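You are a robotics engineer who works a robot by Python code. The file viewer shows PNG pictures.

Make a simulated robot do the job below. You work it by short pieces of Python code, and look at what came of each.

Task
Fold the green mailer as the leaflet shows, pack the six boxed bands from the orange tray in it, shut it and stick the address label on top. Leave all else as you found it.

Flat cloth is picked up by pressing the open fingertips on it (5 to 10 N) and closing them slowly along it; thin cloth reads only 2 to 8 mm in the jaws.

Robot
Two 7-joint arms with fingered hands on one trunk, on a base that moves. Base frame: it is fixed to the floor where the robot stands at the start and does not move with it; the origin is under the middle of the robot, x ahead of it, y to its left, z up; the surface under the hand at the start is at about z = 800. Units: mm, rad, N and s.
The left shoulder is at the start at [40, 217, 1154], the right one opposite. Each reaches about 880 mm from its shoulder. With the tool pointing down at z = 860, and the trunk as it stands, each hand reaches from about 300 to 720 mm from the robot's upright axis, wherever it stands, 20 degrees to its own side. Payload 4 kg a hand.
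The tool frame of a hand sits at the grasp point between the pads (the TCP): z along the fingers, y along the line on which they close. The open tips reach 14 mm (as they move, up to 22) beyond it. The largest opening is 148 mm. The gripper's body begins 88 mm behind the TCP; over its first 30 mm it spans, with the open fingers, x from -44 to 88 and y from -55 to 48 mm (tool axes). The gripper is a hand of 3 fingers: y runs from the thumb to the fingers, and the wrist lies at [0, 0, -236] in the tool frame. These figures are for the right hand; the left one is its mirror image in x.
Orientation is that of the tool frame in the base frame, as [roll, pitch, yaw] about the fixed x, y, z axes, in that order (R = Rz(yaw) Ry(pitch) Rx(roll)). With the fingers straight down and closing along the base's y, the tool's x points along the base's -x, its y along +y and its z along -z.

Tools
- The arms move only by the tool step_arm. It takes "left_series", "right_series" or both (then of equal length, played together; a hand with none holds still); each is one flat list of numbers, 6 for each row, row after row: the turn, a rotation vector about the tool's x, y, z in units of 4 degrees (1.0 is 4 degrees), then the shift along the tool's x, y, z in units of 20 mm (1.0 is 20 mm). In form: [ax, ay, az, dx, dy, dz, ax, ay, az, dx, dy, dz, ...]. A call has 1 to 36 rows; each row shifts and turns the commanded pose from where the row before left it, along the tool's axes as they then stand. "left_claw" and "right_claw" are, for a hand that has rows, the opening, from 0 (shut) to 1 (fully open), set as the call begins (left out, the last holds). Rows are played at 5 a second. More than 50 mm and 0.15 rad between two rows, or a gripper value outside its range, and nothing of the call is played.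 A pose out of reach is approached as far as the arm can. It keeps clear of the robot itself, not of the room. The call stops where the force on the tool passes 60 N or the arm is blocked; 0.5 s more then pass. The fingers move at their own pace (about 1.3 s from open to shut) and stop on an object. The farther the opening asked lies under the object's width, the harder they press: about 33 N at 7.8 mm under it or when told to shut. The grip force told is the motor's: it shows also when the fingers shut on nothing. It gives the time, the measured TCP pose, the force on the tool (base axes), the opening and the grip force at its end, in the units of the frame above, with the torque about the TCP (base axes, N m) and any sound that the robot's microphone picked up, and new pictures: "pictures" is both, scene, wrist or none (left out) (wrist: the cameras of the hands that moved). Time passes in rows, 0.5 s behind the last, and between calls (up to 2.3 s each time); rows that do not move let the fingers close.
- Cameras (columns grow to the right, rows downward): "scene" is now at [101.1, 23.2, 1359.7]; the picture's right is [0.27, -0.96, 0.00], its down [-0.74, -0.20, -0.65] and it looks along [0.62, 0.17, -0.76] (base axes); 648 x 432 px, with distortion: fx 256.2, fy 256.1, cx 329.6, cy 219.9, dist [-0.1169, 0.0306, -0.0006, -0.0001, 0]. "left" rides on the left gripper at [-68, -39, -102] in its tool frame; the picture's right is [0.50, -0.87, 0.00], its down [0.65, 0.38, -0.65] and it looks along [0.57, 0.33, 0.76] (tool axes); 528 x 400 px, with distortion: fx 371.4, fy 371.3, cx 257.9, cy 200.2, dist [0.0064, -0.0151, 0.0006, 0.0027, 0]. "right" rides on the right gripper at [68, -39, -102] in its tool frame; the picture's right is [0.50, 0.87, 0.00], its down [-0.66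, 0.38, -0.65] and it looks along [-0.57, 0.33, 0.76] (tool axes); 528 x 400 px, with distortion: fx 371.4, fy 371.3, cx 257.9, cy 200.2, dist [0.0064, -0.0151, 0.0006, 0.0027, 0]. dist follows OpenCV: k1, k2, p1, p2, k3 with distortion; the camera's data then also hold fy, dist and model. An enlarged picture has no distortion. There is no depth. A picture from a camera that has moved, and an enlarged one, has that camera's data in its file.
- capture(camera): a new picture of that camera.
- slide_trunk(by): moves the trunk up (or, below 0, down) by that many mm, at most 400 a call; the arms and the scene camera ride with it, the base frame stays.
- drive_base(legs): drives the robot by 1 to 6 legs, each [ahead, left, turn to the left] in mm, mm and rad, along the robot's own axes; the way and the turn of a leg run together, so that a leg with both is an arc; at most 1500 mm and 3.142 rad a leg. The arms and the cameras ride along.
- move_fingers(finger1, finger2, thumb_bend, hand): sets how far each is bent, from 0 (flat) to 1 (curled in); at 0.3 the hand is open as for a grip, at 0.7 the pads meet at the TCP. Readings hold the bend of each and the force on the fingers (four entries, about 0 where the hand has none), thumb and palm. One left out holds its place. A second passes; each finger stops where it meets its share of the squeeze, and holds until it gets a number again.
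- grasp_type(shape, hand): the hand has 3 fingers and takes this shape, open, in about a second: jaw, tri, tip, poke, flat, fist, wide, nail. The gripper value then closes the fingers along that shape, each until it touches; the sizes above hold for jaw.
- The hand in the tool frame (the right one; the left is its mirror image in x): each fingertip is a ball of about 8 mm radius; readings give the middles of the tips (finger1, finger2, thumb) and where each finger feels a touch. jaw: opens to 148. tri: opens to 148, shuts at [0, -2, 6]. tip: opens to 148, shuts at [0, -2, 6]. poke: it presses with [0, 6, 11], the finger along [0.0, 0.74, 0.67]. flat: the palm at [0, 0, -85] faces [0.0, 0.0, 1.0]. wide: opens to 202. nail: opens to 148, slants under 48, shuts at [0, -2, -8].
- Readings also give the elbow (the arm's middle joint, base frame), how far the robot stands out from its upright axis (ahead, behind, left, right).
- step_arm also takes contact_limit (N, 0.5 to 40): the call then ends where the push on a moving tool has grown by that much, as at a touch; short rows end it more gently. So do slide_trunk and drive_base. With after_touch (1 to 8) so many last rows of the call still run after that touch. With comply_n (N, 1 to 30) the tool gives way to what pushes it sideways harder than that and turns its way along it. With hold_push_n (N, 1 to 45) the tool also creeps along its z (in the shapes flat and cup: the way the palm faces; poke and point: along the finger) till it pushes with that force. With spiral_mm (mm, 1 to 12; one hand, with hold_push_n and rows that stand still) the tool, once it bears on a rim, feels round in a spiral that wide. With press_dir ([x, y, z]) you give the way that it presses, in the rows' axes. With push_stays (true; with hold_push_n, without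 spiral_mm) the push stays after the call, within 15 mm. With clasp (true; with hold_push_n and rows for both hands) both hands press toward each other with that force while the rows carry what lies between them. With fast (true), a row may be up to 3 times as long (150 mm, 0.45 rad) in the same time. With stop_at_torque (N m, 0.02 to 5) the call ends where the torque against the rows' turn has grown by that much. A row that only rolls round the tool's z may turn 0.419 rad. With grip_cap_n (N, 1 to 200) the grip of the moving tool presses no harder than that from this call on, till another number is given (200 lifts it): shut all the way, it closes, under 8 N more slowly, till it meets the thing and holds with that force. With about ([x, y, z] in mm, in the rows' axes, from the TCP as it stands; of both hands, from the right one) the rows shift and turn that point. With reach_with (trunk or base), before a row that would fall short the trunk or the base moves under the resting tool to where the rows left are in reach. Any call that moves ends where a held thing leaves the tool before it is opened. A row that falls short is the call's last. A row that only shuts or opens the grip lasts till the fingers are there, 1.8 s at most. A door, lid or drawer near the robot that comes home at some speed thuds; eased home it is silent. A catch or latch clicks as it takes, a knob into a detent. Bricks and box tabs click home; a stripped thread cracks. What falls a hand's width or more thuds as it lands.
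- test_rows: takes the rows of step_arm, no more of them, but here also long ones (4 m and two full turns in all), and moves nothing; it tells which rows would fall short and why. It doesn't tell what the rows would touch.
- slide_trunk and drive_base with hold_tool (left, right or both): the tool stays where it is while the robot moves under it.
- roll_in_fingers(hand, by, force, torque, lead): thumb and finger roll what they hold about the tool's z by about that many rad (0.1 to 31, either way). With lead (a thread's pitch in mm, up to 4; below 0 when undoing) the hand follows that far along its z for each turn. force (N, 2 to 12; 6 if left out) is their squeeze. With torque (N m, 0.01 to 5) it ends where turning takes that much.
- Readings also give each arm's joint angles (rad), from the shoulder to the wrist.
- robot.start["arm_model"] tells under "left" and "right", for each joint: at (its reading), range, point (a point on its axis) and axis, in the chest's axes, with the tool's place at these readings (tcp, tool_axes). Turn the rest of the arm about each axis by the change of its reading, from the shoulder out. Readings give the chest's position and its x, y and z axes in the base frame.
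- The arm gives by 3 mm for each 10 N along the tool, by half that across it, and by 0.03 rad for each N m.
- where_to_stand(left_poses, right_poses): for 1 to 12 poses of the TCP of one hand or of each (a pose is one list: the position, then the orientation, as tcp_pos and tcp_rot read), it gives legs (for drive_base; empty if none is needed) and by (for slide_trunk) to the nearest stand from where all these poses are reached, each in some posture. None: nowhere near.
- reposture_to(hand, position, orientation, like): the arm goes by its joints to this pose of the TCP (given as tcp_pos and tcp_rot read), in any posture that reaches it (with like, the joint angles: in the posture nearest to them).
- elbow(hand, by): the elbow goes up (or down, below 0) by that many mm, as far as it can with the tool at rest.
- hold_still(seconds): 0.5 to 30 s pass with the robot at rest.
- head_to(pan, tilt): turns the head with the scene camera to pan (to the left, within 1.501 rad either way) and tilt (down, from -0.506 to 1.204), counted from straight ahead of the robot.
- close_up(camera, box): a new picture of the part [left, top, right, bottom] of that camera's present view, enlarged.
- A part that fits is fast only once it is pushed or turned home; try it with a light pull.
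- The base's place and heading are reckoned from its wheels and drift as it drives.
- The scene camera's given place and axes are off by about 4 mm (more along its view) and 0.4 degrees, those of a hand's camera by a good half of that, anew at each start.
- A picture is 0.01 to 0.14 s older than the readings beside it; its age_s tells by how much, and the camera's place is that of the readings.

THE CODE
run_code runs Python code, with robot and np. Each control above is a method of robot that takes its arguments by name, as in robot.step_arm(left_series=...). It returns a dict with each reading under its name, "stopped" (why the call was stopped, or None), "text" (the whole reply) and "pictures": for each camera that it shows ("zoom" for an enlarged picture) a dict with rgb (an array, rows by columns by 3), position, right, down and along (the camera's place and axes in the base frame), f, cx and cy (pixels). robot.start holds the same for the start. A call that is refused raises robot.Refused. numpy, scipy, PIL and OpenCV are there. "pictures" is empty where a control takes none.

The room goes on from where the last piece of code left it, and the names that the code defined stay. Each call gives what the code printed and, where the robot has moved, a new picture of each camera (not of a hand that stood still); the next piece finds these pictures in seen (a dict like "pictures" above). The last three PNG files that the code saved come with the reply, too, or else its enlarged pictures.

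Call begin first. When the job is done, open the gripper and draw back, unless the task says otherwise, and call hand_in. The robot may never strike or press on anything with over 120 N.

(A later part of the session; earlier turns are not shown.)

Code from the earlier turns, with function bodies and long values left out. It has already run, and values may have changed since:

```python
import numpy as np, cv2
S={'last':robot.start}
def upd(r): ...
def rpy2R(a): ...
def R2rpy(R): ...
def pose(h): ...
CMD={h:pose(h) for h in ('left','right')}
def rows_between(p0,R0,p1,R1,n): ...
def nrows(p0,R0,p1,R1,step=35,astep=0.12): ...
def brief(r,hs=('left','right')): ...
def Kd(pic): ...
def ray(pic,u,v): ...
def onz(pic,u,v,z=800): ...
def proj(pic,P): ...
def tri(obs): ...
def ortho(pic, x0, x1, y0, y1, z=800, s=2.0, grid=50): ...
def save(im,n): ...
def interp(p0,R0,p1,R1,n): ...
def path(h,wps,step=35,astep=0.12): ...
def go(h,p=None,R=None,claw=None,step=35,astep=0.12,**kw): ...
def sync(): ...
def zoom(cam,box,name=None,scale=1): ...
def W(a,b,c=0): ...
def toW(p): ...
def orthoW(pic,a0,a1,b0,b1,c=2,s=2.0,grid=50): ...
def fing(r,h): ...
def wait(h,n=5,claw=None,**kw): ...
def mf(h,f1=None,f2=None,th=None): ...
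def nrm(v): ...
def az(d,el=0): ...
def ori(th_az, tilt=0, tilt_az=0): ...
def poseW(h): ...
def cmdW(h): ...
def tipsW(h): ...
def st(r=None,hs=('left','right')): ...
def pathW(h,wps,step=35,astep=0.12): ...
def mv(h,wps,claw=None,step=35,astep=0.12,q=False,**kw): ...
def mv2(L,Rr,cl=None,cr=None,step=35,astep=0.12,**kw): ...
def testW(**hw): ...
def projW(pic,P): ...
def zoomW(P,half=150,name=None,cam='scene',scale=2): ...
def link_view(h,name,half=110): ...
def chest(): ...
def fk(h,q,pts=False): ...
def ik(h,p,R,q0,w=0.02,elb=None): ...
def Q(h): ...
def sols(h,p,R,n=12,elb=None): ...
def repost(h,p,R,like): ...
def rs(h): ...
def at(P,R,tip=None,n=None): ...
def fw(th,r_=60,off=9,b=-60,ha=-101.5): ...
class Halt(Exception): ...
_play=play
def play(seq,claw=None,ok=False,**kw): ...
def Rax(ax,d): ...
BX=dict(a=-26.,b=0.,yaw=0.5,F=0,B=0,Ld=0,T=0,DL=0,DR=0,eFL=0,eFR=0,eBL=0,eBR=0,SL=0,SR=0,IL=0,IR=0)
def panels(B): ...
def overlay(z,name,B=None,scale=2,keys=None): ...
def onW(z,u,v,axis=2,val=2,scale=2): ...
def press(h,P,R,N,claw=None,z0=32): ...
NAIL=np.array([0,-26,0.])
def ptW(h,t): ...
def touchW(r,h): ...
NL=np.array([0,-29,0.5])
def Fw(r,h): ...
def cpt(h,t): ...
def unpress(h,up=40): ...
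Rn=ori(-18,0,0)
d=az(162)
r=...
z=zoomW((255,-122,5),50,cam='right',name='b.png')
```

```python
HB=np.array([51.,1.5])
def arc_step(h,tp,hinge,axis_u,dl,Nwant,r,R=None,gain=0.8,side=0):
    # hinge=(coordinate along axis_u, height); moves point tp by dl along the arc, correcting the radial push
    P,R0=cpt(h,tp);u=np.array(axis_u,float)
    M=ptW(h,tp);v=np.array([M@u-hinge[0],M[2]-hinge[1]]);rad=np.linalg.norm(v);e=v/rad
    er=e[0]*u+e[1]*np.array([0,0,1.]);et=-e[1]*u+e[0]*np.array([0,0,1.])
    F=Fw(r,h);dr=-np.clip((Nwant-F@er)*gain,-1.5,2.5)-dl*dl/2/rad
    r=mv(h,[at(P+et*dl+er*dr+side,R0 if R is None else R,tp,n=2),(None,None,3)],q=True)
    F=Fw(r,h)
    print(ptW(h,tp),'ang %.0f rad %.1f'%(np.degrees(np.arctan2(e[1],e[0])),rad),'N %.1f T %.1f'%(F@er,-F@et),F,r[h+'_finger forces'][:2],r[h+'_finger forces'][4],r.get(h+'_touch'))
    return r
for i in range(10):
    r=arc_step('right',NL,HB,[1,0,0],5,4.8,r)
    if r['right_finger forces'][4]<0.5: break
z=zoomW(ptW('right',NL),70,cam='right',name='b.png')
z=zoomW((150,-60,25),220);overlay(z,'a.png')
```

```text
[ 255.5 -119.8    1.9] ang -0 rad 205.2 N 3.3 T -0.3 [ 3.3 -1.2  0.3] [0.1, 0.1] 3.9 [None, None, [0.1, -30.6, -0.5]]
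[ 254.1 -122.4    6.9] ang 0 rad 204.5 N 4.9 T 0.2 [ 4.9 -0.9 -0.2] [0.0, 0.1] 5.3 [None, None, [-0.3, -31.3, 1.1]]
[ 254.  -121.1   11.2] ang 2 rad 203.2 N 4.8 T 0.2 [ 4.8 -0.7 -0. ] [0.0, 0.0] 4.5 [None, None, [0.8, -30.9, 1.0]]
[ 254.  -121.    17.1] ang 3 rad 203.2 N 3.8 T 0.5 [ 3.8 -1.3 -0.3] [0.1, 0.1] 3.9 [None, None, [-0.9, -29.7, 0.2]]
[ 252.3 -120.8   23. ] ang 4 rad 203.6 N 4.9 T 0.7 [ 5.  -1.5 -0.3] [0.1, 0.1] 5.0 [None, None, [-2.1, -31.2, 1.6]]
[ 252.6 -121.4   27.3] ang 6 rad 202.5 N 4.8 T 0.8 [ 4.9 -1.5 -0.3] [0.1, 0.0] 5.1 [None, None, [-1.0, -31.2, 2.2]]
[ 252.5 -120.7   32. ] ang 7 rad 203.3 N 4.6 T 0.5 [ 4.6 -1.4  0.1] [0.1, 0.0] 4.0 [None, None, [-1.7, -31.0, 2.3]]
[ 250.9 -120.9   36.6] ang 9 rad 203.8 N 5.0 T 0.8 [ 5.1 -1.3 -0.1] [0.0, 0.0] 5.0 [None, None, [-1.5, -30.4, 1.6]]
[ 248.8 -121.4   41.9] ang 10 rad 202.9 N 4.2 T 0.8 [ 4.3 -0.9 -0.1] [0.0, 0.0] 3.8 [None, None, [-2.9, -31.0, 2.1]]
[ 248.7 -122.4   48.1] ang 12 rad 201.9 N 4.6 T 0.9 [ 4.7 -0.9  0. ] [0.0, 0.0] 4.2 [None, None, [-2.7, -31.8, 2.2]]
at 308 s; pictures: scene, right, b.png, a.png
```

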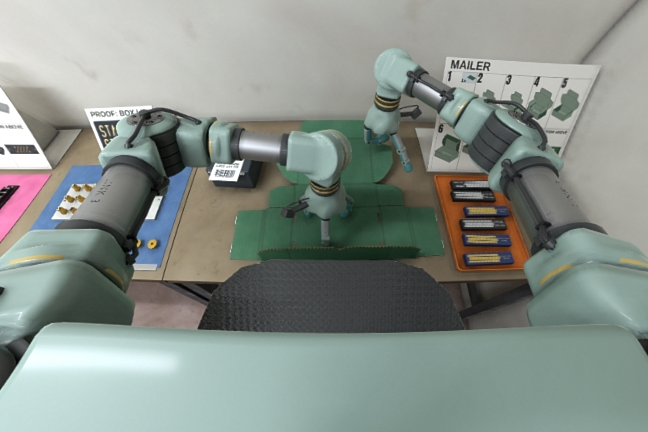

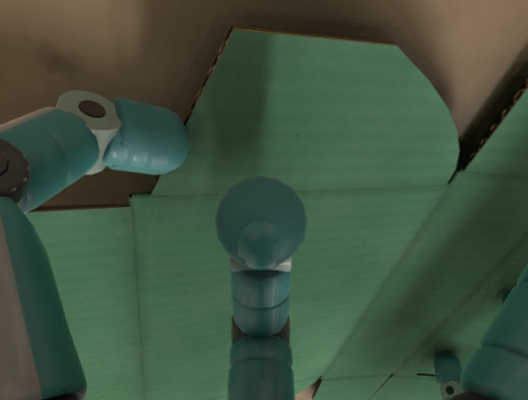

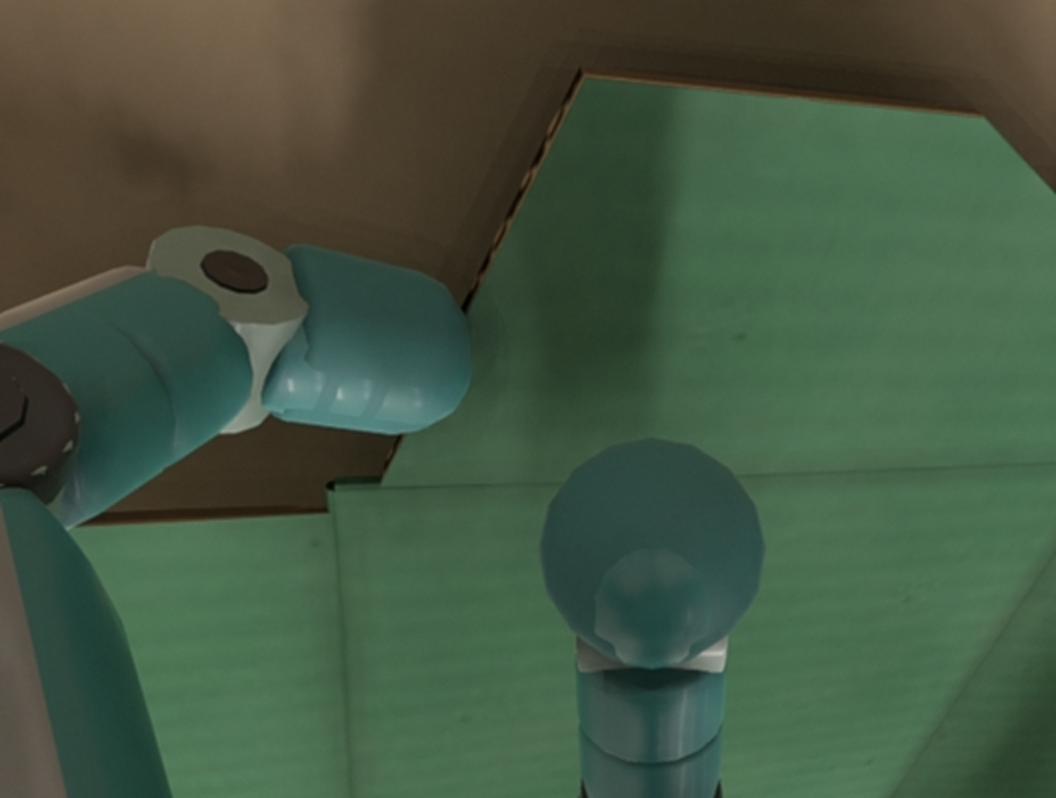

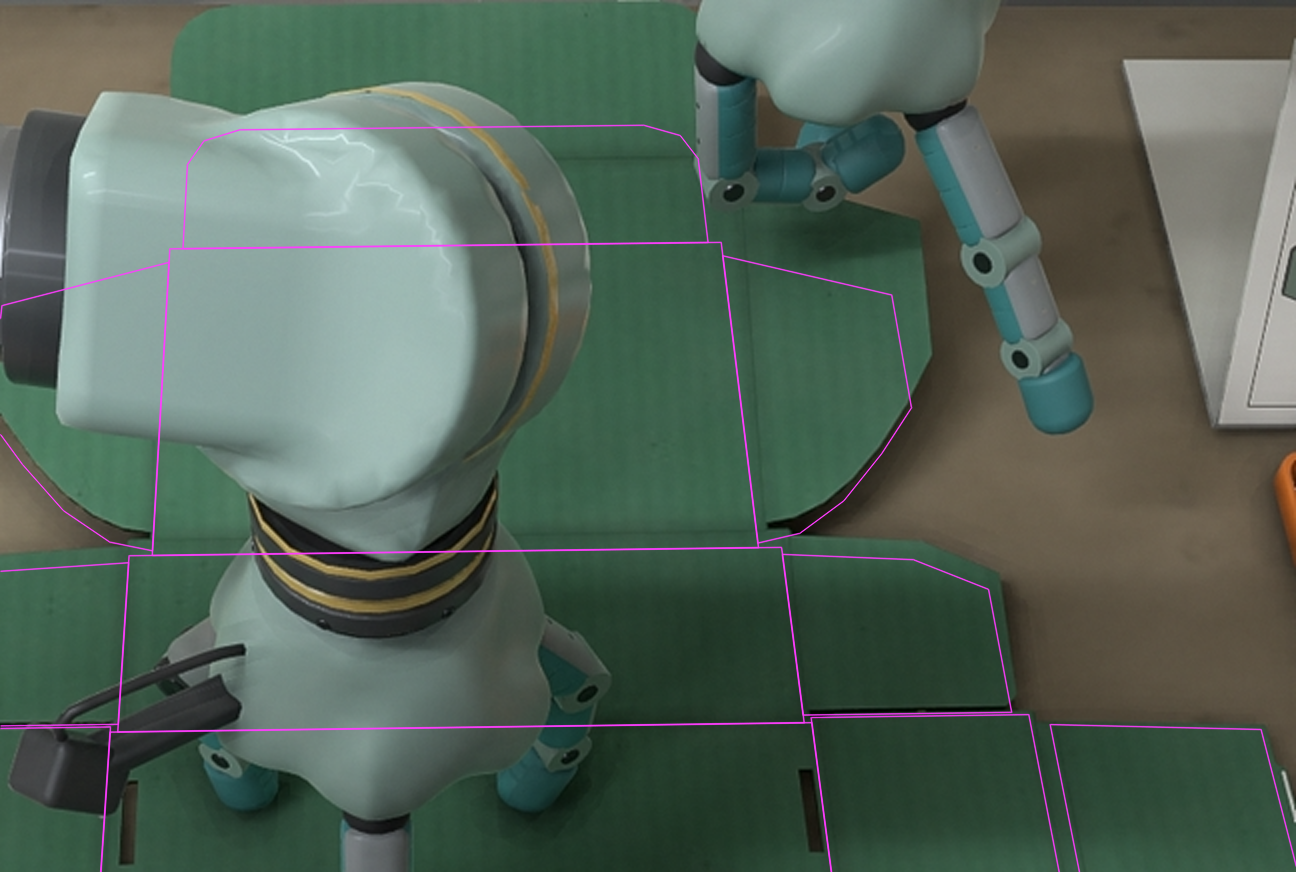

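```python
for i in range(13):
    r=arc_step('right',NL,HB,[1,0,0],8,4.6,r)
    if r['right_finger forces'][4]<0.5: break
z=zoomW(ptW('right',NL),70,cam='right',name='b.png')
BX.update(B=35,Ld=10)
z=zoomW((150,-60,65),250);overlay(z,'a.png')
```

```text
[ 247.2 -122.6   54.7] ang 13 rad 203.2 N 4.3 T 0.9 [ 4.4 -1.1  0.1] [0.0, 0.0] 3.8 [None, None, [-4.1, -32.1, 2.3]]
[ 242.7 -122.1   62.4] ang 15 rad 203.2 N 4.7 T 1.0 [ 4.8 -0.4  0.2] [0.0, 0.0] 5.0 [None, None, [-5.2, -31.5, 2.1]]
[ 241.3 -122.2   69.4] ang 18 rad 201.1 N 3.2 T 0.7 [ 3.3 -1.4  0.3] [0.0, 0.1] 3.4 [None, None, [-4.5, -30.4, 1.7]]
[ 238.5 -122.    76. ] ang 20 rad 202.1 N 4.5 T 0.9 [ 4.6 -1.2  0.6] [0.1, 0.0] 4.5 [None, None, [-4.6, -30.8, 1.9]]
[ 235.7 -122.5   84.4] ang 22 rad 201.8 N 4.5 T 1.3 [ 4.6 -1.1  0.5] [0.1, 0.0] 4.5 [None, None, [-5.3, -30.4, 1.6]]
[ 230.6 -120.3   94.4] ang 24 rad 202.5 N -0.1 T 0.2 [-0.  -0.  -0.2] [0.0, 0.1] 0.0 None
at 316 s; pictures: scene, right, b.png, a.png
```

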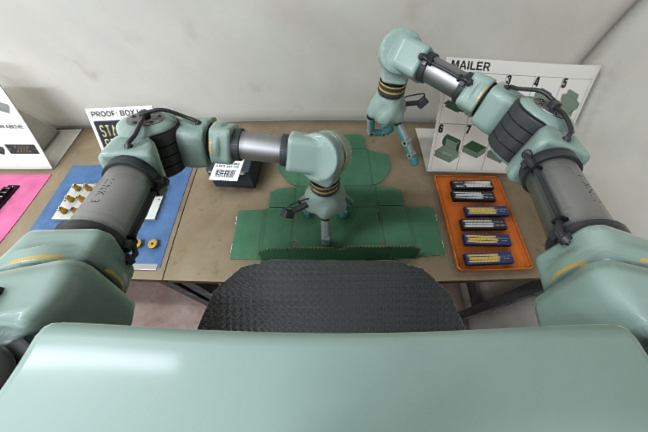

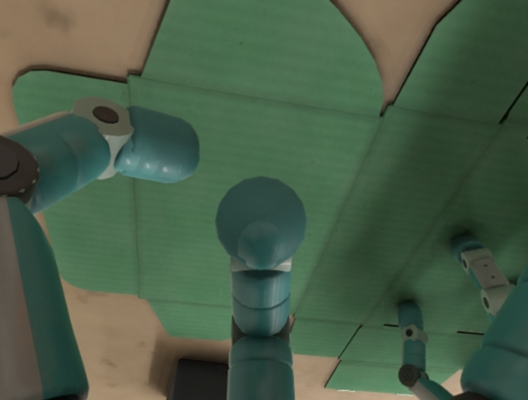

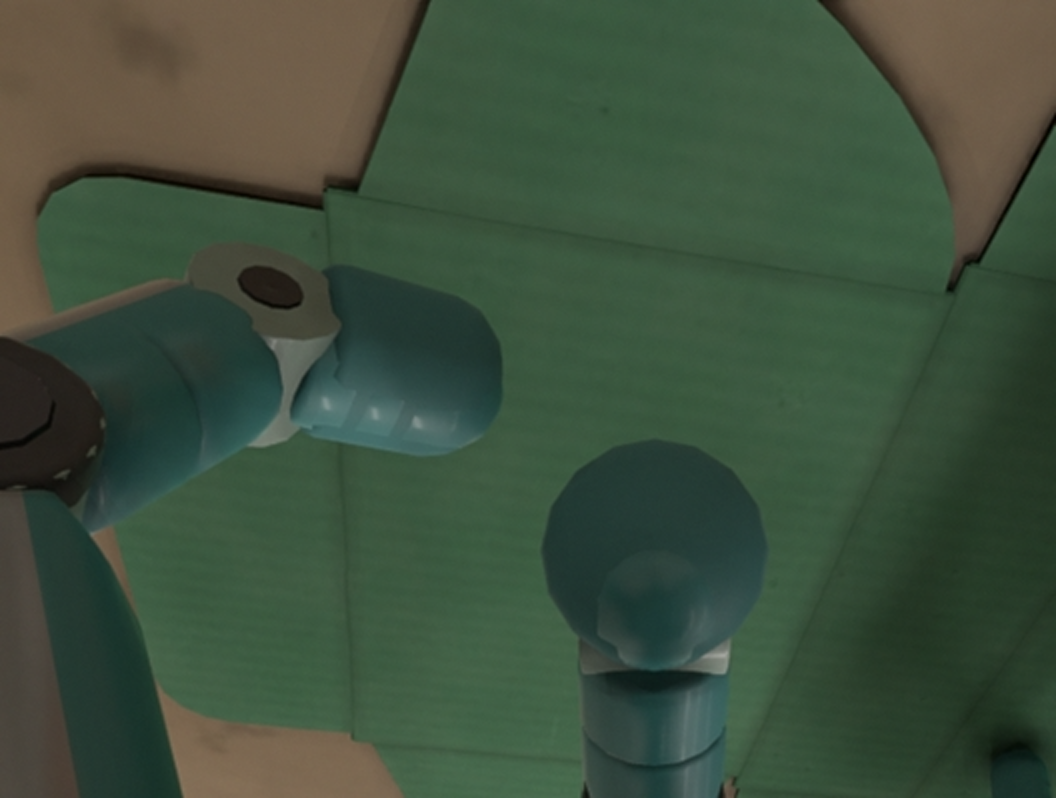

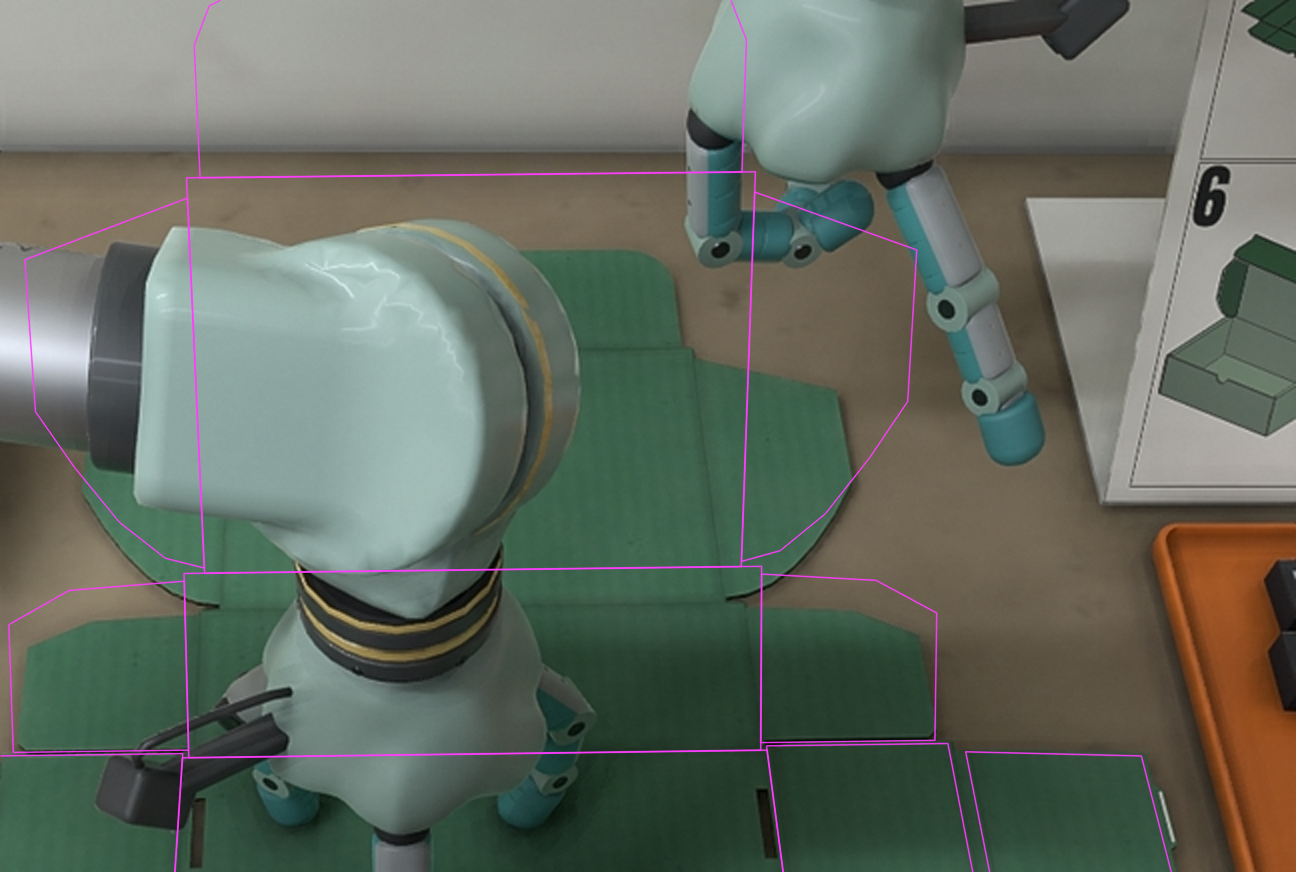

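```python
rs('right')
r=mv('right',[((120,-190,140),ori(-60)),((40,-230,140),ori(-90))],q=True)
r=upd(robot.grasp_type(shape='jaw',hand='right'))
unpress('left',110)
r=upd(robot.drive_base(legs=[[-135,0,0]],hold_tool='both'));st(r)
r=upd(robot.slide_trunk(by=40,hold_tool='both'))
r=upd(robot.head_to(pan=0.0,tilt=1.0));rs('left');rs('right')
print(toW(S['last']['chest position']))
r=mv('left',[((-20,0,125),ori(0))],claw=1.0);r=wait('left',3)
BX.update(B=0,Ld=0)
z=zoomW((20,0,20),300);overlay(z,'a.png')
```

```text
L tcp [ -2.1  29.6 119.2] z [0.0, 0.0, -1.0] F [ 0.8 -0.2 -0.4] w 81.7 ff [0.0, 0.1, 0.0, 0.0] tips [[-51.4, 29.0, 113.1], [22.7, -12.9, 112.4], [22.0, 73.1, 112.7]] err 1.1
R tcp [  40.4 -231.3  136.2] z [0.0, -0.0, -1.0] F [ 0.1 -0.4 -0.8] w 147.9 ff [0.1, 0.0, 0.0, 0.0] tips [[-31.0, -190.9, 129.9], [110.9, -190.7, 129.8], [41.1, -313.3, 130.2]] err 4.0
[-537.1   16.4  424.4]
L tcp [-19.2  -0.8 125.1] z [-0.0, 0.0, -1.0] F [-0.5 -0.7 -0.1] w 147.9 ff [0.1, 0.0, 0.0, 0.0] tips [[-60.7, 70.2, 118.6], [-60.4, -71.5, 118.3], [63.4, -1.3, 119.7]] err 1.1
at 333 s; pictures: scene, right, left, a.png
```

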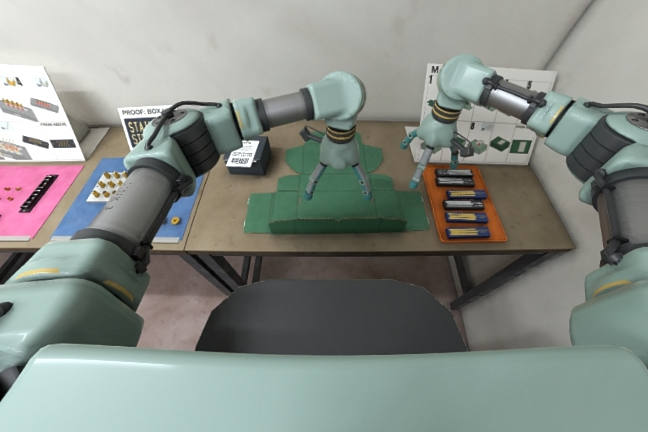

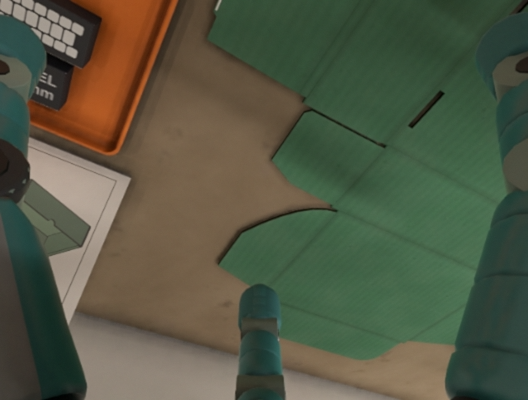

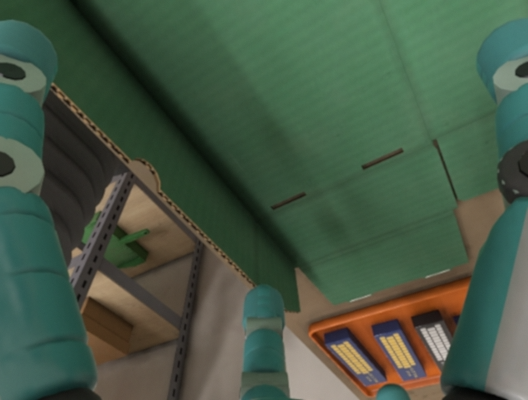

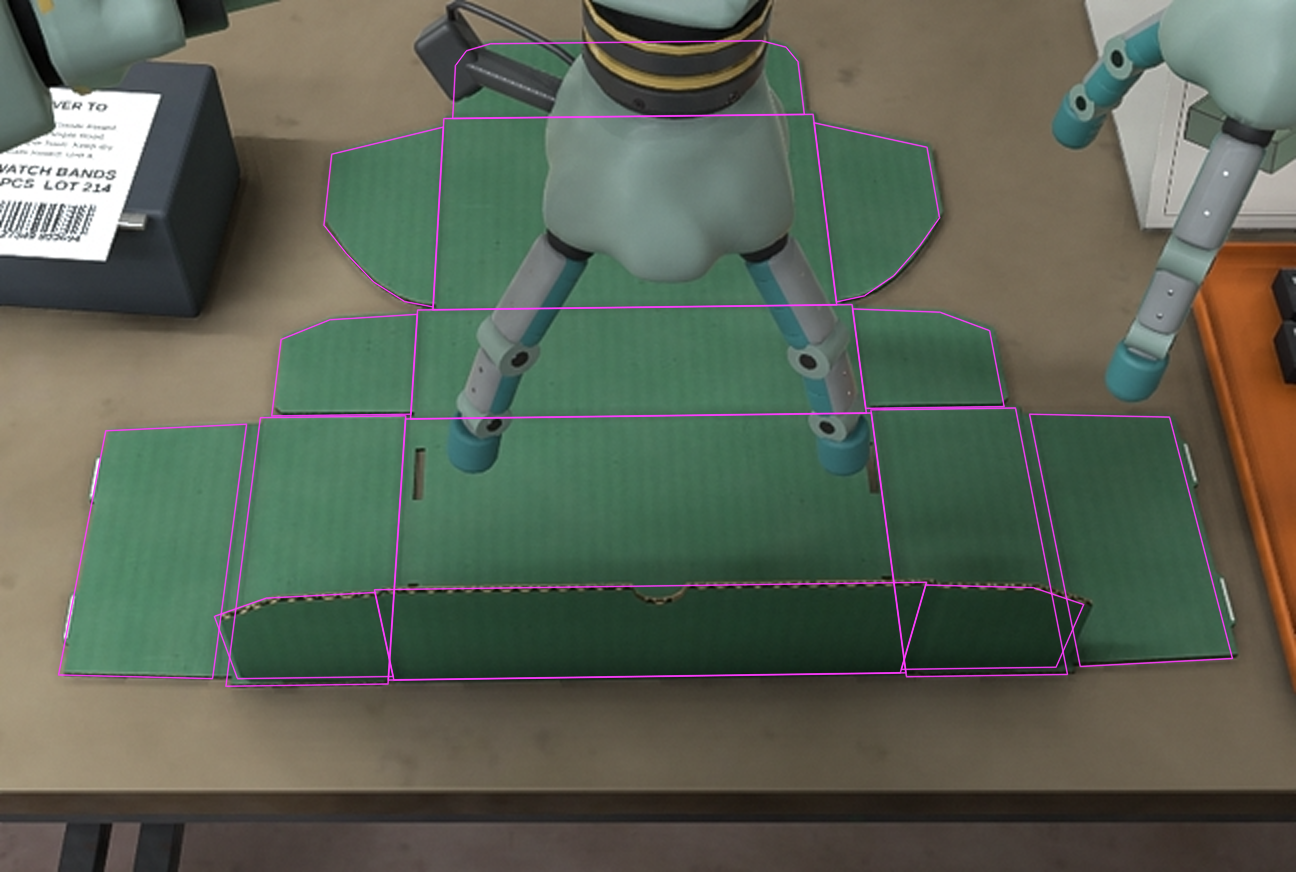

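```python
r=mv('left',[((-30,0,60),None),((-30,0,21),None)],q=True)
r=mf('left',None,None,1.0);r=upd(robot.hold_still(seconds=1));fing(r,'left');rs('left')
r=mv('left',[((-143.5,0,21),None,16),(None,None,2)])
BX.update(a=-120,yaw=0.3,b=0)
z=zoomW((-60,0,20),300);overlay(z,'a.png')
```

```text
fingers [0.3, 0.3, 1.0] [[-70.9, 41.5, 6.8], [70.8, 41.2, 6.5], [0.0, 28.3, -41.1]] 71.7
L tcp [-142.8    0.4   20. ] z [-0.0, 0.0, -1.0] F [ 0.4 -0.1 -0.1] w 70.4 ff [0.1, 0.1, 0.0, 0.1] tips [[-184.3, 71.3, 13.4], [-182.7, -70.9, 13.6], [-170.8, 0.4, 60.1]] err 1.3
at 341 s; pictures: scene, left, a.png
```

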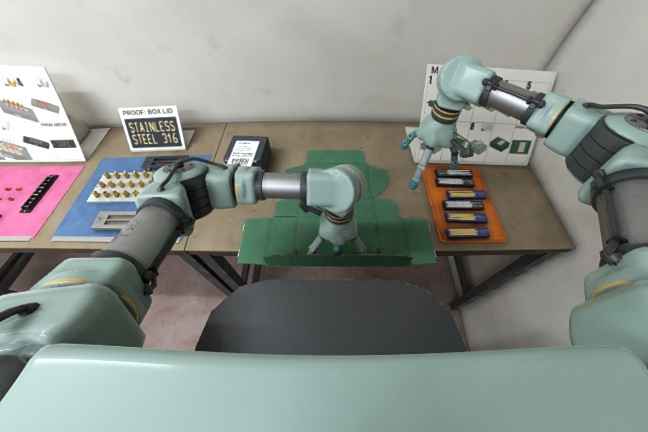

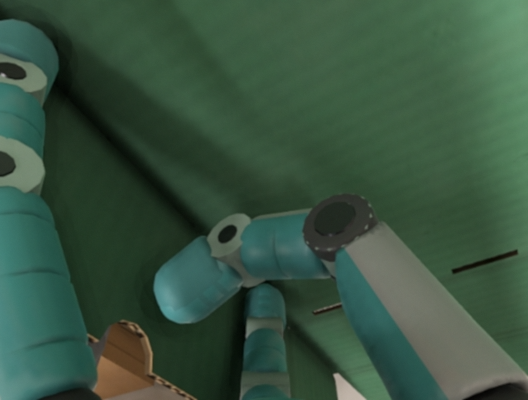

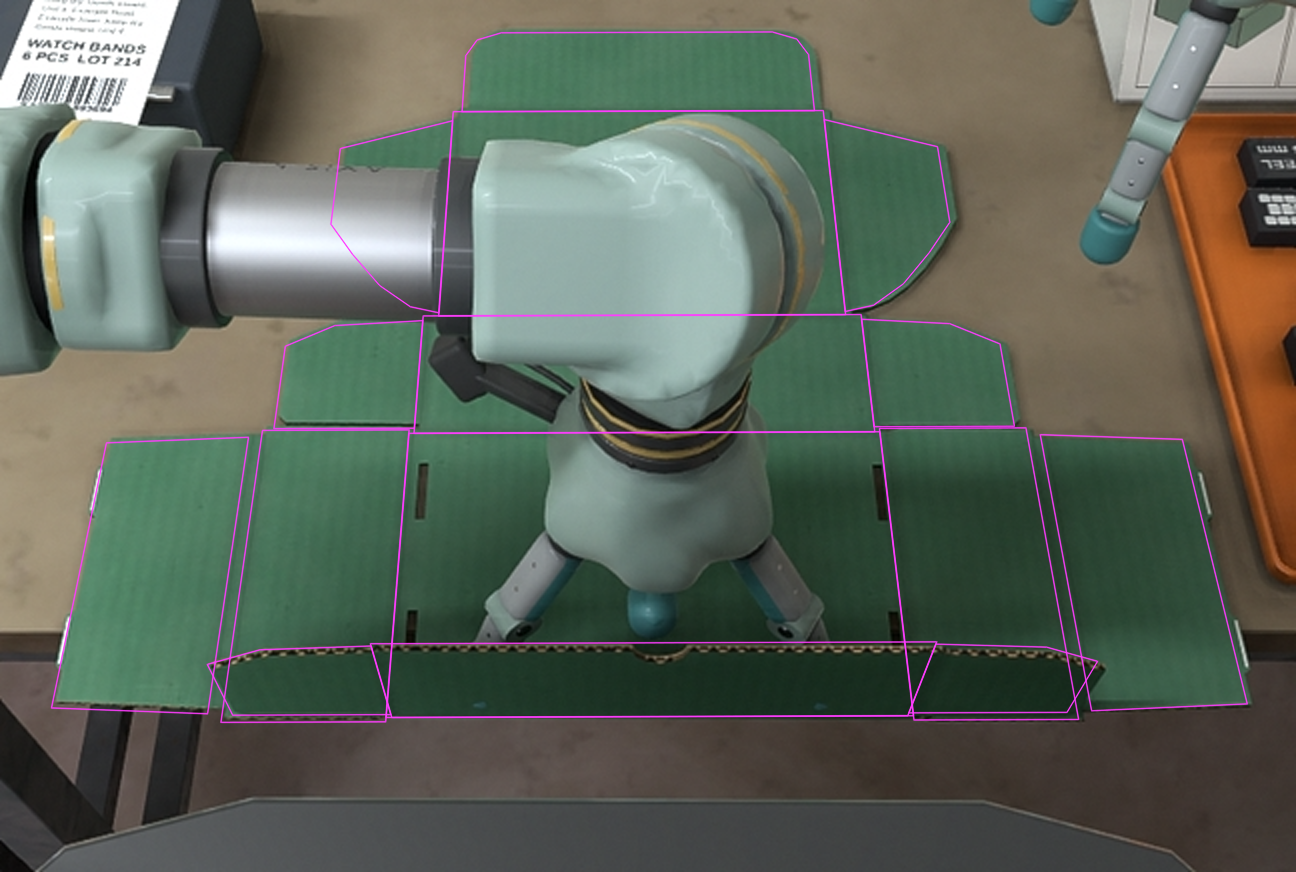

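```python
BX.update(a=-119.5,b=-1.5,yaw=0.3,F=91)
r=upd(robot.grasp_type(shape='nail',hand='right'));rs('right')
r=wait('right',6,0.3)
r=mf('right',0.1,0.1);r=upd(robot.hold_still(seconds=1));fing(r,'right')
HK=np.array([0,-30,-8.])
Rk=ori(-90,38,90)
testW(right=[at((98,-190,90),Rk,HK),at((98,-185,24),Rk,HK),at((98,-133,24),Rk,HK)])
r=mv('right',[at((98,-190,100),Rk,HK),at((98,-186,50),Rk,HK)]);rs('right')
rs('left')
r=mv('left',[((-142.5,0,17),ori(0),2),(None,None,2)])
for c in (14,11,9,7):
    r=mv('left',[((-142.5,0,c),None,2),(None,None,3)])
z=zoomW((20,-60,20),260);overlay(z,'a.png')
```

```text
fingers [0.12, 0.12, 0.44] [[88.0, 50.4, -5.6], [-88.1, 51.5, -5.8], [1.0, -30.5, -8.6]] 105.9
every row is in reach
R tcp [  97.2 -156.8   62.4] z [-0.0, 0.61, -0.79] F [ 0.4  0.4 -0.2] w 107.4 ff [0.0, 0.0, 0.1, 0.1] tips [[6.2, -120.1, 100.1], [187.0, -119.8, 99.4], [96.3, -186.2, 50.5]] err 1.1
L tcp [-141.8    0.1   16.5] z [-0.0, -0.0, -1.0] F [0.  0.2 0.3] w 71.7 ff [0.2, 0.0, 0.1, 0.0] tips [[-183.3, 71.0, 9.6], [-181.7, -71.2, 10.6], [-168.9, 0.3, 58.3]] err 0.9
L tcp [-142.4   -0.6   14.7] z [-0.0, -0.0, -1.0] F [ 0.3 -0.   2.3] w 71.8 ff [1.7, 1.2, 0.0, 0.0] tips [[-184.0, 70.3, 7.9], [-183.3, -71.6, 9.0], [-169.5, -0.5, 56.7]] err 0.9
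  > left_touch: [[-71.4, 40.9, 13.1], [70.2, 41.0, 13.1], -]
L tcp [-143.    -1.5   12.2] z [-0.0, -0.0, -1.0] F [ 0.1 -0.4  2.7] w 71.8 ff [1.9, 1.2, 0.1, 0.0] tips [[-184.5, 69.3, 5.4], [-184.0, -72.6, 6.5], [-170.1, -1.5, 54.2]] err 2.0
  > left_touch: [[-71.7, 40.0, 12.3], [70.6, 40.0, 13.3], -]
L tcp [-142.3    0.6   10.4] z [-0.0, -0.0, -1.0] F [-0.2  0.1  3.2] w 71.8 ff [1.8, 1.0, 0.0, 0.0] tips [[-183.1, 72.3, 4.4], [-183.4, -70.4, 4.7], [-169.5, 0.6, 52.4]] err 1.5
  > left_touch: [[-72.4, 39.2, 12.7], [70.1, 39.6, 13.5], -]
L tcp [-143.4   -0.1    7.2] z [-0.0, -0.0, -1.0] F [ 0.5 -0.2  2.8] w 71.8 ff [1.8, 1.1, 0.1, 0.0] tips [[-184.2, 71.6, 1.2], [-184.5, -71.1, 1.5], [-170.5, -0.1, 49.2]] err 0.9
  > left_touch: [[-72.6, 40.2, 11.7], [71.2, 38.6, 12.3], -]
at 360 s; pictures: scene, right, left, a.png
```

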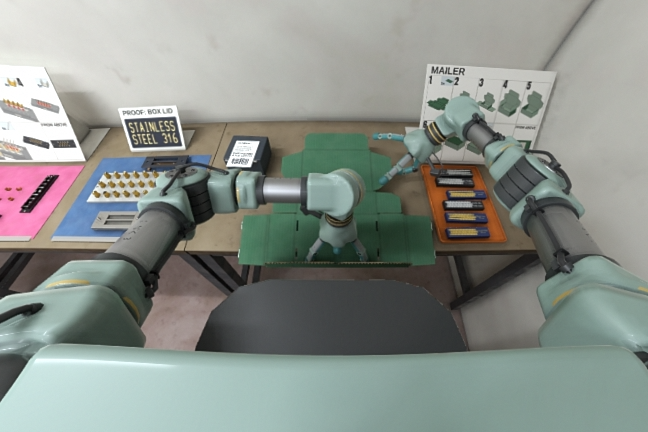

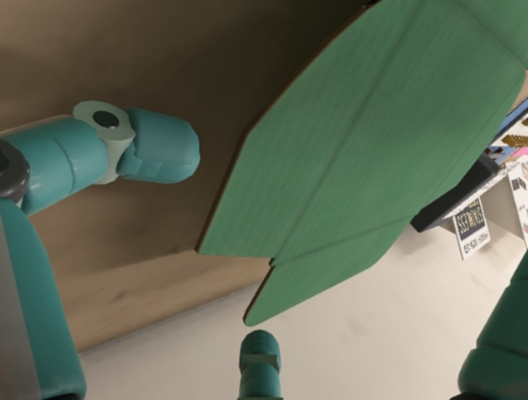

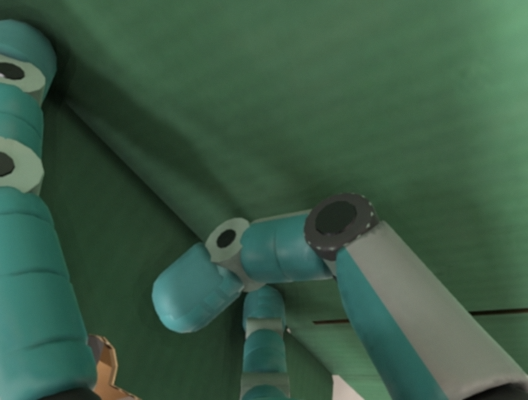

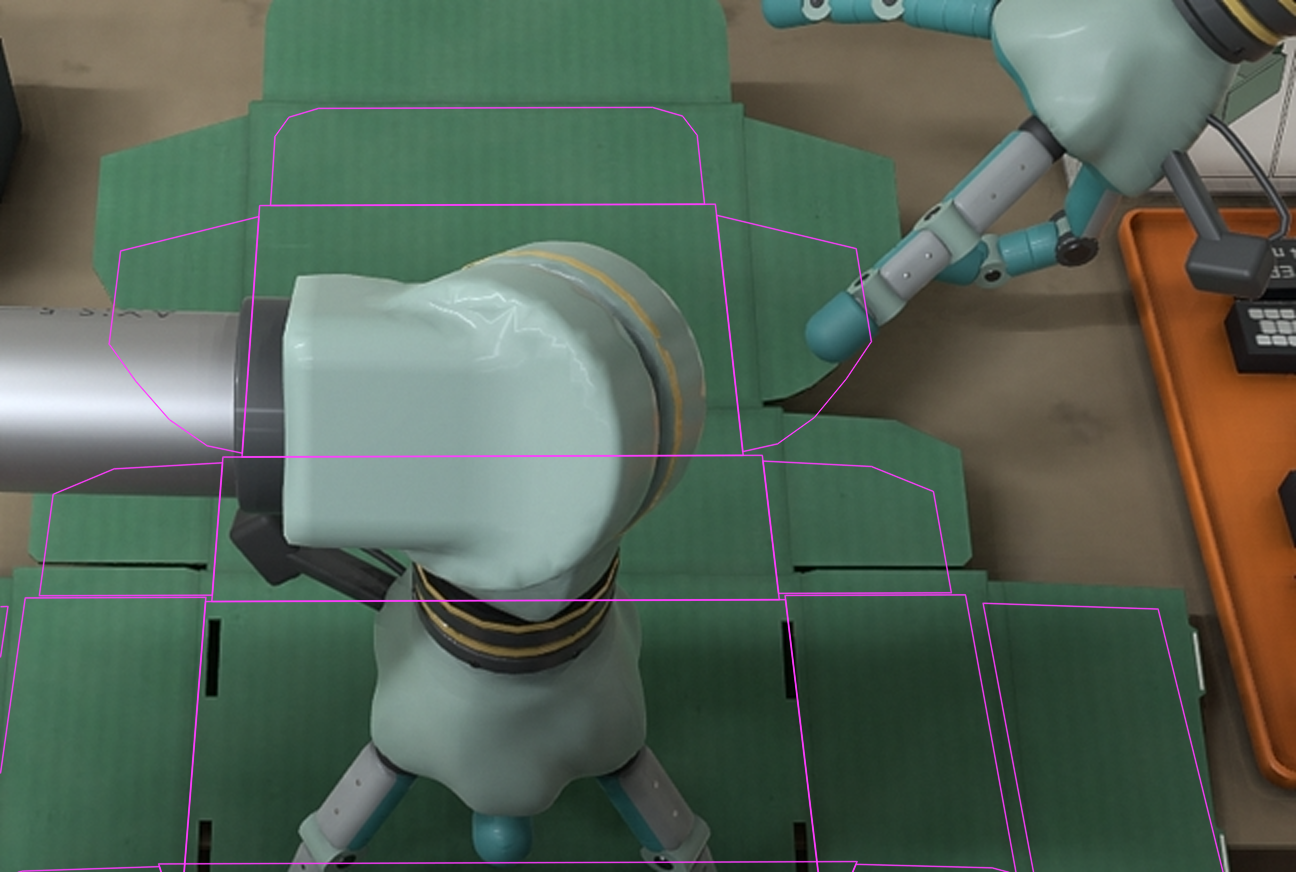

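```python
def triW(*obs):
    P,e=tri(obs);return toW(P),np.round(e,1).tolist()
def zp(z,u,v,s=2): return (z,(u+.5)/s-.5,(v+.5)/s-.5)
rc=seen['right']
print(triW(zp(z,893,160),(rc,197,251)))
print(triW(zp(z,742,104),(rc,270,264)))
```

```text
(array([ 130.8, -168.3,   67.5]), [0.5, 0.5])
(array([ 159.9, -106.9,   71.1]), [1.0, 1.0])
at 360 s; pictures: none, as the robot has not moved
```

```python
def Rlid(lam,tau): return Rax([0,-1,0],lam)@ori(-90,tau,90)
Rk=Rlid(10,40)
r=mv('right',[at((95,-184,42),Rk,HK,n=3),at((95,-134,42),Rk,HK,n=6)],contact_limit=2)
assert not r['stopped']
r=mv('left',[((-142.5,0,20),None,8),(None,None,2)]);st(r,['right'])
r=mv('left',[((-125,10,30),None,3),((-110,30,45),None,3)],q=True)
z=zoomW((-20,-40,20),280);overlay(z,'a.png')
```

```text
R tcp [  91.1 -104.3   56.3] z [0.13, 0.64, -0.75] F [ 0.2 -0.4  0.6] w 107.3 ff [0.0, 0.1, 0.0, 0.0] tips [[-5.1, -68.9, 79.1], [173.1, -68.9, 109.7], [93.7, -133.2, 43.2]] err 2.6
  > left_touch: [[-72.3, 38.0, 12.3], [70.7, 38.6, 13.1], -]
L tcp [-143.2    0.3    9.3] z [0.0, -0.0, -1.0] F [ 0.2 -0.1  0.1] w 70.5 ff [0.2, 0.0, 0.0, 0.0] tips [[-184.4, 71.1, 2.9], [-184.7, -70.3, 3.3], [-171.2, 0.3, 48.4]] err 0.0
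R tcp [  91.2 -104.2   56.1] z [0.13, 0.64, -0.75] F [ 0.  -0.4 -0.6] w 107.4 ff [0.0, 0.1, 0.3, 0.1] tips [[-5.1, -69.0, 79.1], [173.1, -68.7, 109.3], [93.7, -132.7, 42.8]] err 2.5
STOPPED stopped in row 4 (left hand): the held thing left the tool; the commanded pose is now the measured one
Traceback (most recent call last):
  File "code44", line 6, in <module>
    r=mv('left',[((-142.5,0,20),None,8),(None,None,2)]);st(r,['right'])
  File "code12", line 25, in mv
    r=play({h:pathW(h,wps,step,astep)},{h:claw},**kw)
  File "code24", line 13, in play
    if not ok and not kw.get('contact_limit'): st(res);raise Halt('stopped')
                                                       ^^^^^^^^^^^^^^^^^^^^^
Halt: stopped
at 365 s; pictures: scene, right
```

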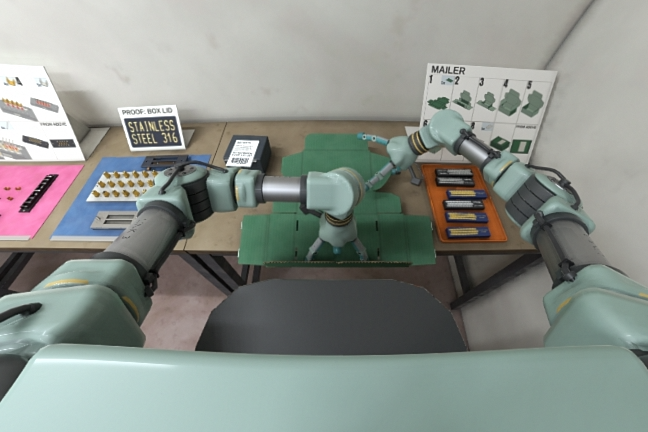

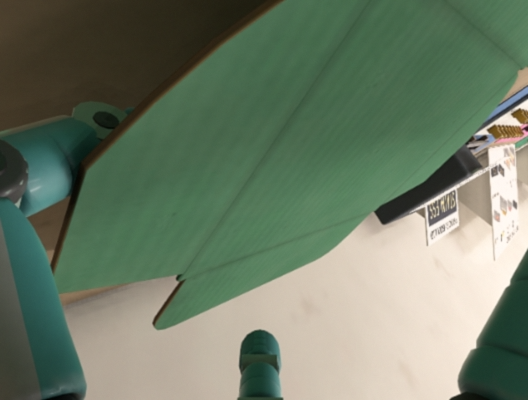

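```python
import re
S['holding']=False
def play(seq,claw=None,ok=False,**kw):
    n=max(len(v) for v in seq.values());res=None
    full={h:list(v)+[v[-1]]*(n-len(v)) for h,v in seq.items()};s0=0
    while s0<n:
        res=_play({h:v[s0:s0+36] for h,v in full.items()},claw,**kw)
        if 'out of reach' in res['text']:
            for h in seq: CMD[h]=pose(h)
            st(res);raise Halt('short')
        sp=res.get('stopped')
        if sp and 'left the tool' in sp and not S['holding']:
            m=re.search(r'row (\d+)',sp);s0+=max(1,int(m.group(1))-1) if m else 36
            print('(touch lost, going on)');res['stopped']=None;continue
        if sp:
            if not ok and not kw.get('contact_limit'): st(res);raise Halt('stopped')
            break
        s0+=36
    return res
r=mv('left',[((-140,0,30),None,3),((-115,20,60),None,3)],q=True)
r=upd(robot.grasp_type(shape='jaw',hand='left'))
r=mv('left',[((-115,25,75),None,2)],claw=0.5,q=True);r=wait('left',3)
r=mv('left',[((-105,45,62),ori(60))],q=True);rs('left')
r=mv('left',[((-105,45,20),None,10)]);
r=wait('left',10,hold_push_n=16,push_stays=True);st(r)
BX.update(B=15,Ld=5,DR=5)
z=zoomW((-20,-40,20),280);overlay(z,'a.png')
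```

```text
L tcp [-105.1   45.1   22.8] z [-0.0, -0.0, -1.0] F [1.  0.5 3.8] w 74.7 ff [0.0, 3.2, 0.9, 0.0] tips [[-150.7, 44.9, 17.3], [-81.4, 6.1, 17.0], [-82.3, 84.2, 17.2]] err 2.8
  > left_touch: [-, [43.1, 17.6, 14.3], [4.7, -48.8, 14.9]]
  > right_touch: [-, -, [1.3, -26.5, -12.4]]
L tcp [-103.7   44.9   17.4] z [-0.0, -0.0, -1.0] F [ 1.2  1.4 12.4] w 73.5 ff [7.1, 7.2, 0.5, 0.0] tips [[-148.3, 44.9, 11.7], [-81.0, 5.5, 11.6], [-81.0, 84.0, 11.6]] err 0.0
R tcp [  91.3 -104.7   55.9] z [0.13, 0.64, -0.75] F [-0.5 -0.4 -2. ] w 108.4 ff [0.0, 0.0, 1.8, 0.0] tips [[-5.0, -69.3, 78.7], [173.2, -69.3, 109.3], [94.5, -133.5, 40.6]] err 2.1
  > left_touch: [[-41.5, 22.3, 15.0], [39.8, 21.9, 16.2], [0.0, -49.1, 14.5]]
  > right_touch: [-, -, [1.4, -26.5, -12.4]]
at 377 s; pictures: scene, left, a.png
```

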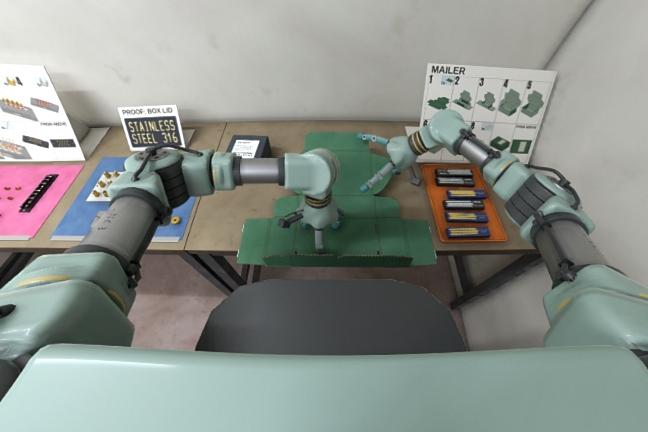

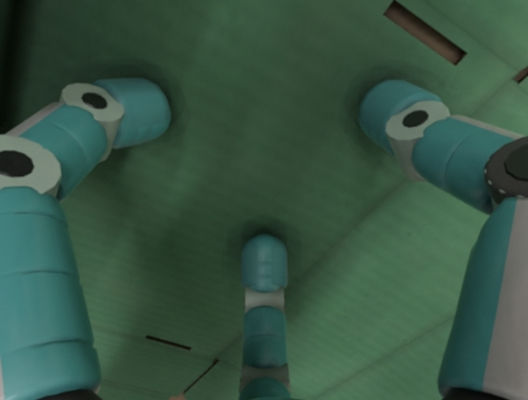

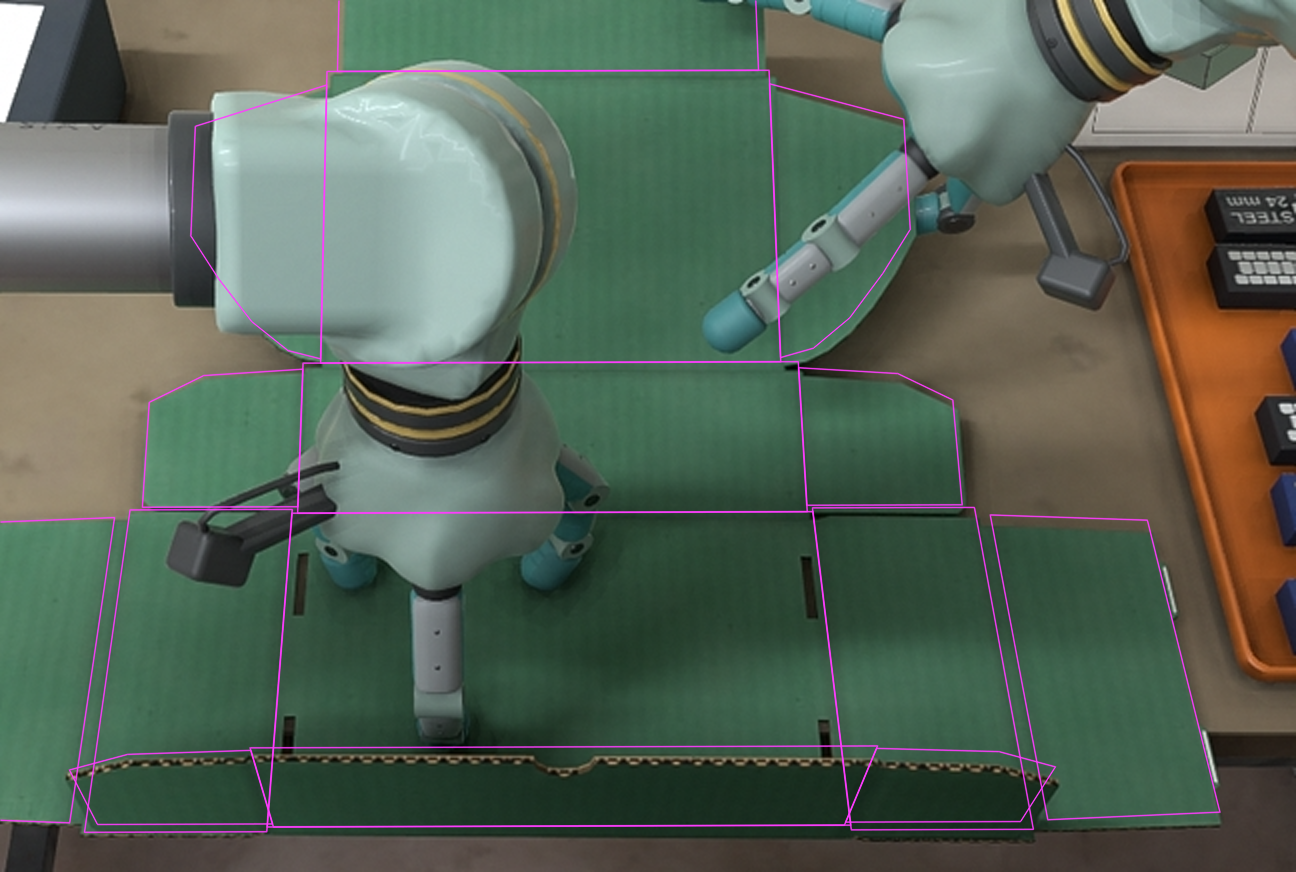

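```python
BX.update(a=-121.5,b=-1.5,yaw=0.0,F=90)
def oriZ(z,th):
    z=nrm(z);y=-np.array(th,float);y=nrm(y-z*(y@z));return np.c_[np.cross(y,z),y,z]
def lidpose(psi,rad=147,b=-133,ha=-47.5):
    lam=psi+np.interp(psi,[15,45],[-5,8])
    z=np.array([np.interp(psi,[15,60,140],[0.13,0.2,0.1]),np.interp(psi,[15,65],[0.64,0.94]),np.interp(psi,[15,65,140],[-0.75,-0.28,-0.3])])
    l=np.radians(lam);R=oriZ(z,[np.sin(l),0,-np.cos(l)])
    t=np.radians(psi)
    return at((ha+rad*np.cos(t),b,1.5+rad*np.sin(t)),R,HK)
q=Q('right')
for psi in range(20,145,15):
    p,R=lidpose(psi);q,e=ik('right',p,R,q);P=fk('right',q,True)[2]
    print(psi,np.round(q,2).tolist(),round(e,1),'elbow',P[3],'wrist',P[5],'cam',p+R@[68,-39,-102])
testW(right=[lidpose(x) for x in range(20,145,10)])
```

```text
20 [1.06, 0.53, -1.15, 1.05, 2.16, -1.24, -1.23] 0.0 elbow [-209.5 -361.6  274.2] wrist [  50.3 -266.9  234. ] cam [  15.4 -211.4   93.5]
35 [0.93, 0.64, -0.98, 1.24, 2.21, -1.22, -1.64] 0.0 elbow [-244.8 -397.2  253. ] wrist [  15.5 -297.3  235.7] cam [  12.  -231.7   95.3]
50 [0.77, 0.7, -0.8, 1.39, 2.28, -1.2, -1.99] 0.0 elbow [-283.6 -419.   227.2] wrist [ -21.6 -322.   225.1] cam [   2.1 -238.9   96.4]
65 [0.59, 0.72, -0.62, 1.5, 2.39, -1.2, -2.28] 0.0 elbow [-322.5 -427.9  199.9] wrist [ -57.6 -339.3  205.3] cam [ -14.5 -238.6   95.6]
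80 [0.48, 0.76, -0.54, 1.65, 2.34, -1.2, -2.48] 0.0 elbow [-351.9 -441.5  192.4] wrist [ -91.3 -342.3  210.6] cam [ -31.9 -242.5  108. ]
95 [0.36, 0.79, -0.45, 1.77, 2.31, -1.21, -2.7] 0.0 elbow [-383.2 -449.5  182.8] wrist [-124.9 -345.5  206.3] cam [ -51.9 -244.2  114.6]
110 [0.23, 0.78, -0.36, 1.84, 2.29, -1.25, -2.94] 0.0 elbow [-415.  -450.7  170.7] wrist [-155.8 -348.8  192.7] cam [ -72.6 -243.8  114.6]
125 [0.06, 0.52, -0.01, 1.87, 2.24, -1.68, -2.99] 0.0 elbow [-452.6 -380.9  109. ] wrist [-181.5 -351.9  170.4] cam [ -92.1 -241.5  108.4]
140 [0.04, 0.19, 0.32, 1.84, 2.35, -2.3, -2.99] 0.0 elbow [-459.1 -279.    69. ] wrist [-199.9 -354.7  140.9] cam [-108.7 -237.4   96.8]
every row is in reach
at 377 s; pictures: scene
```

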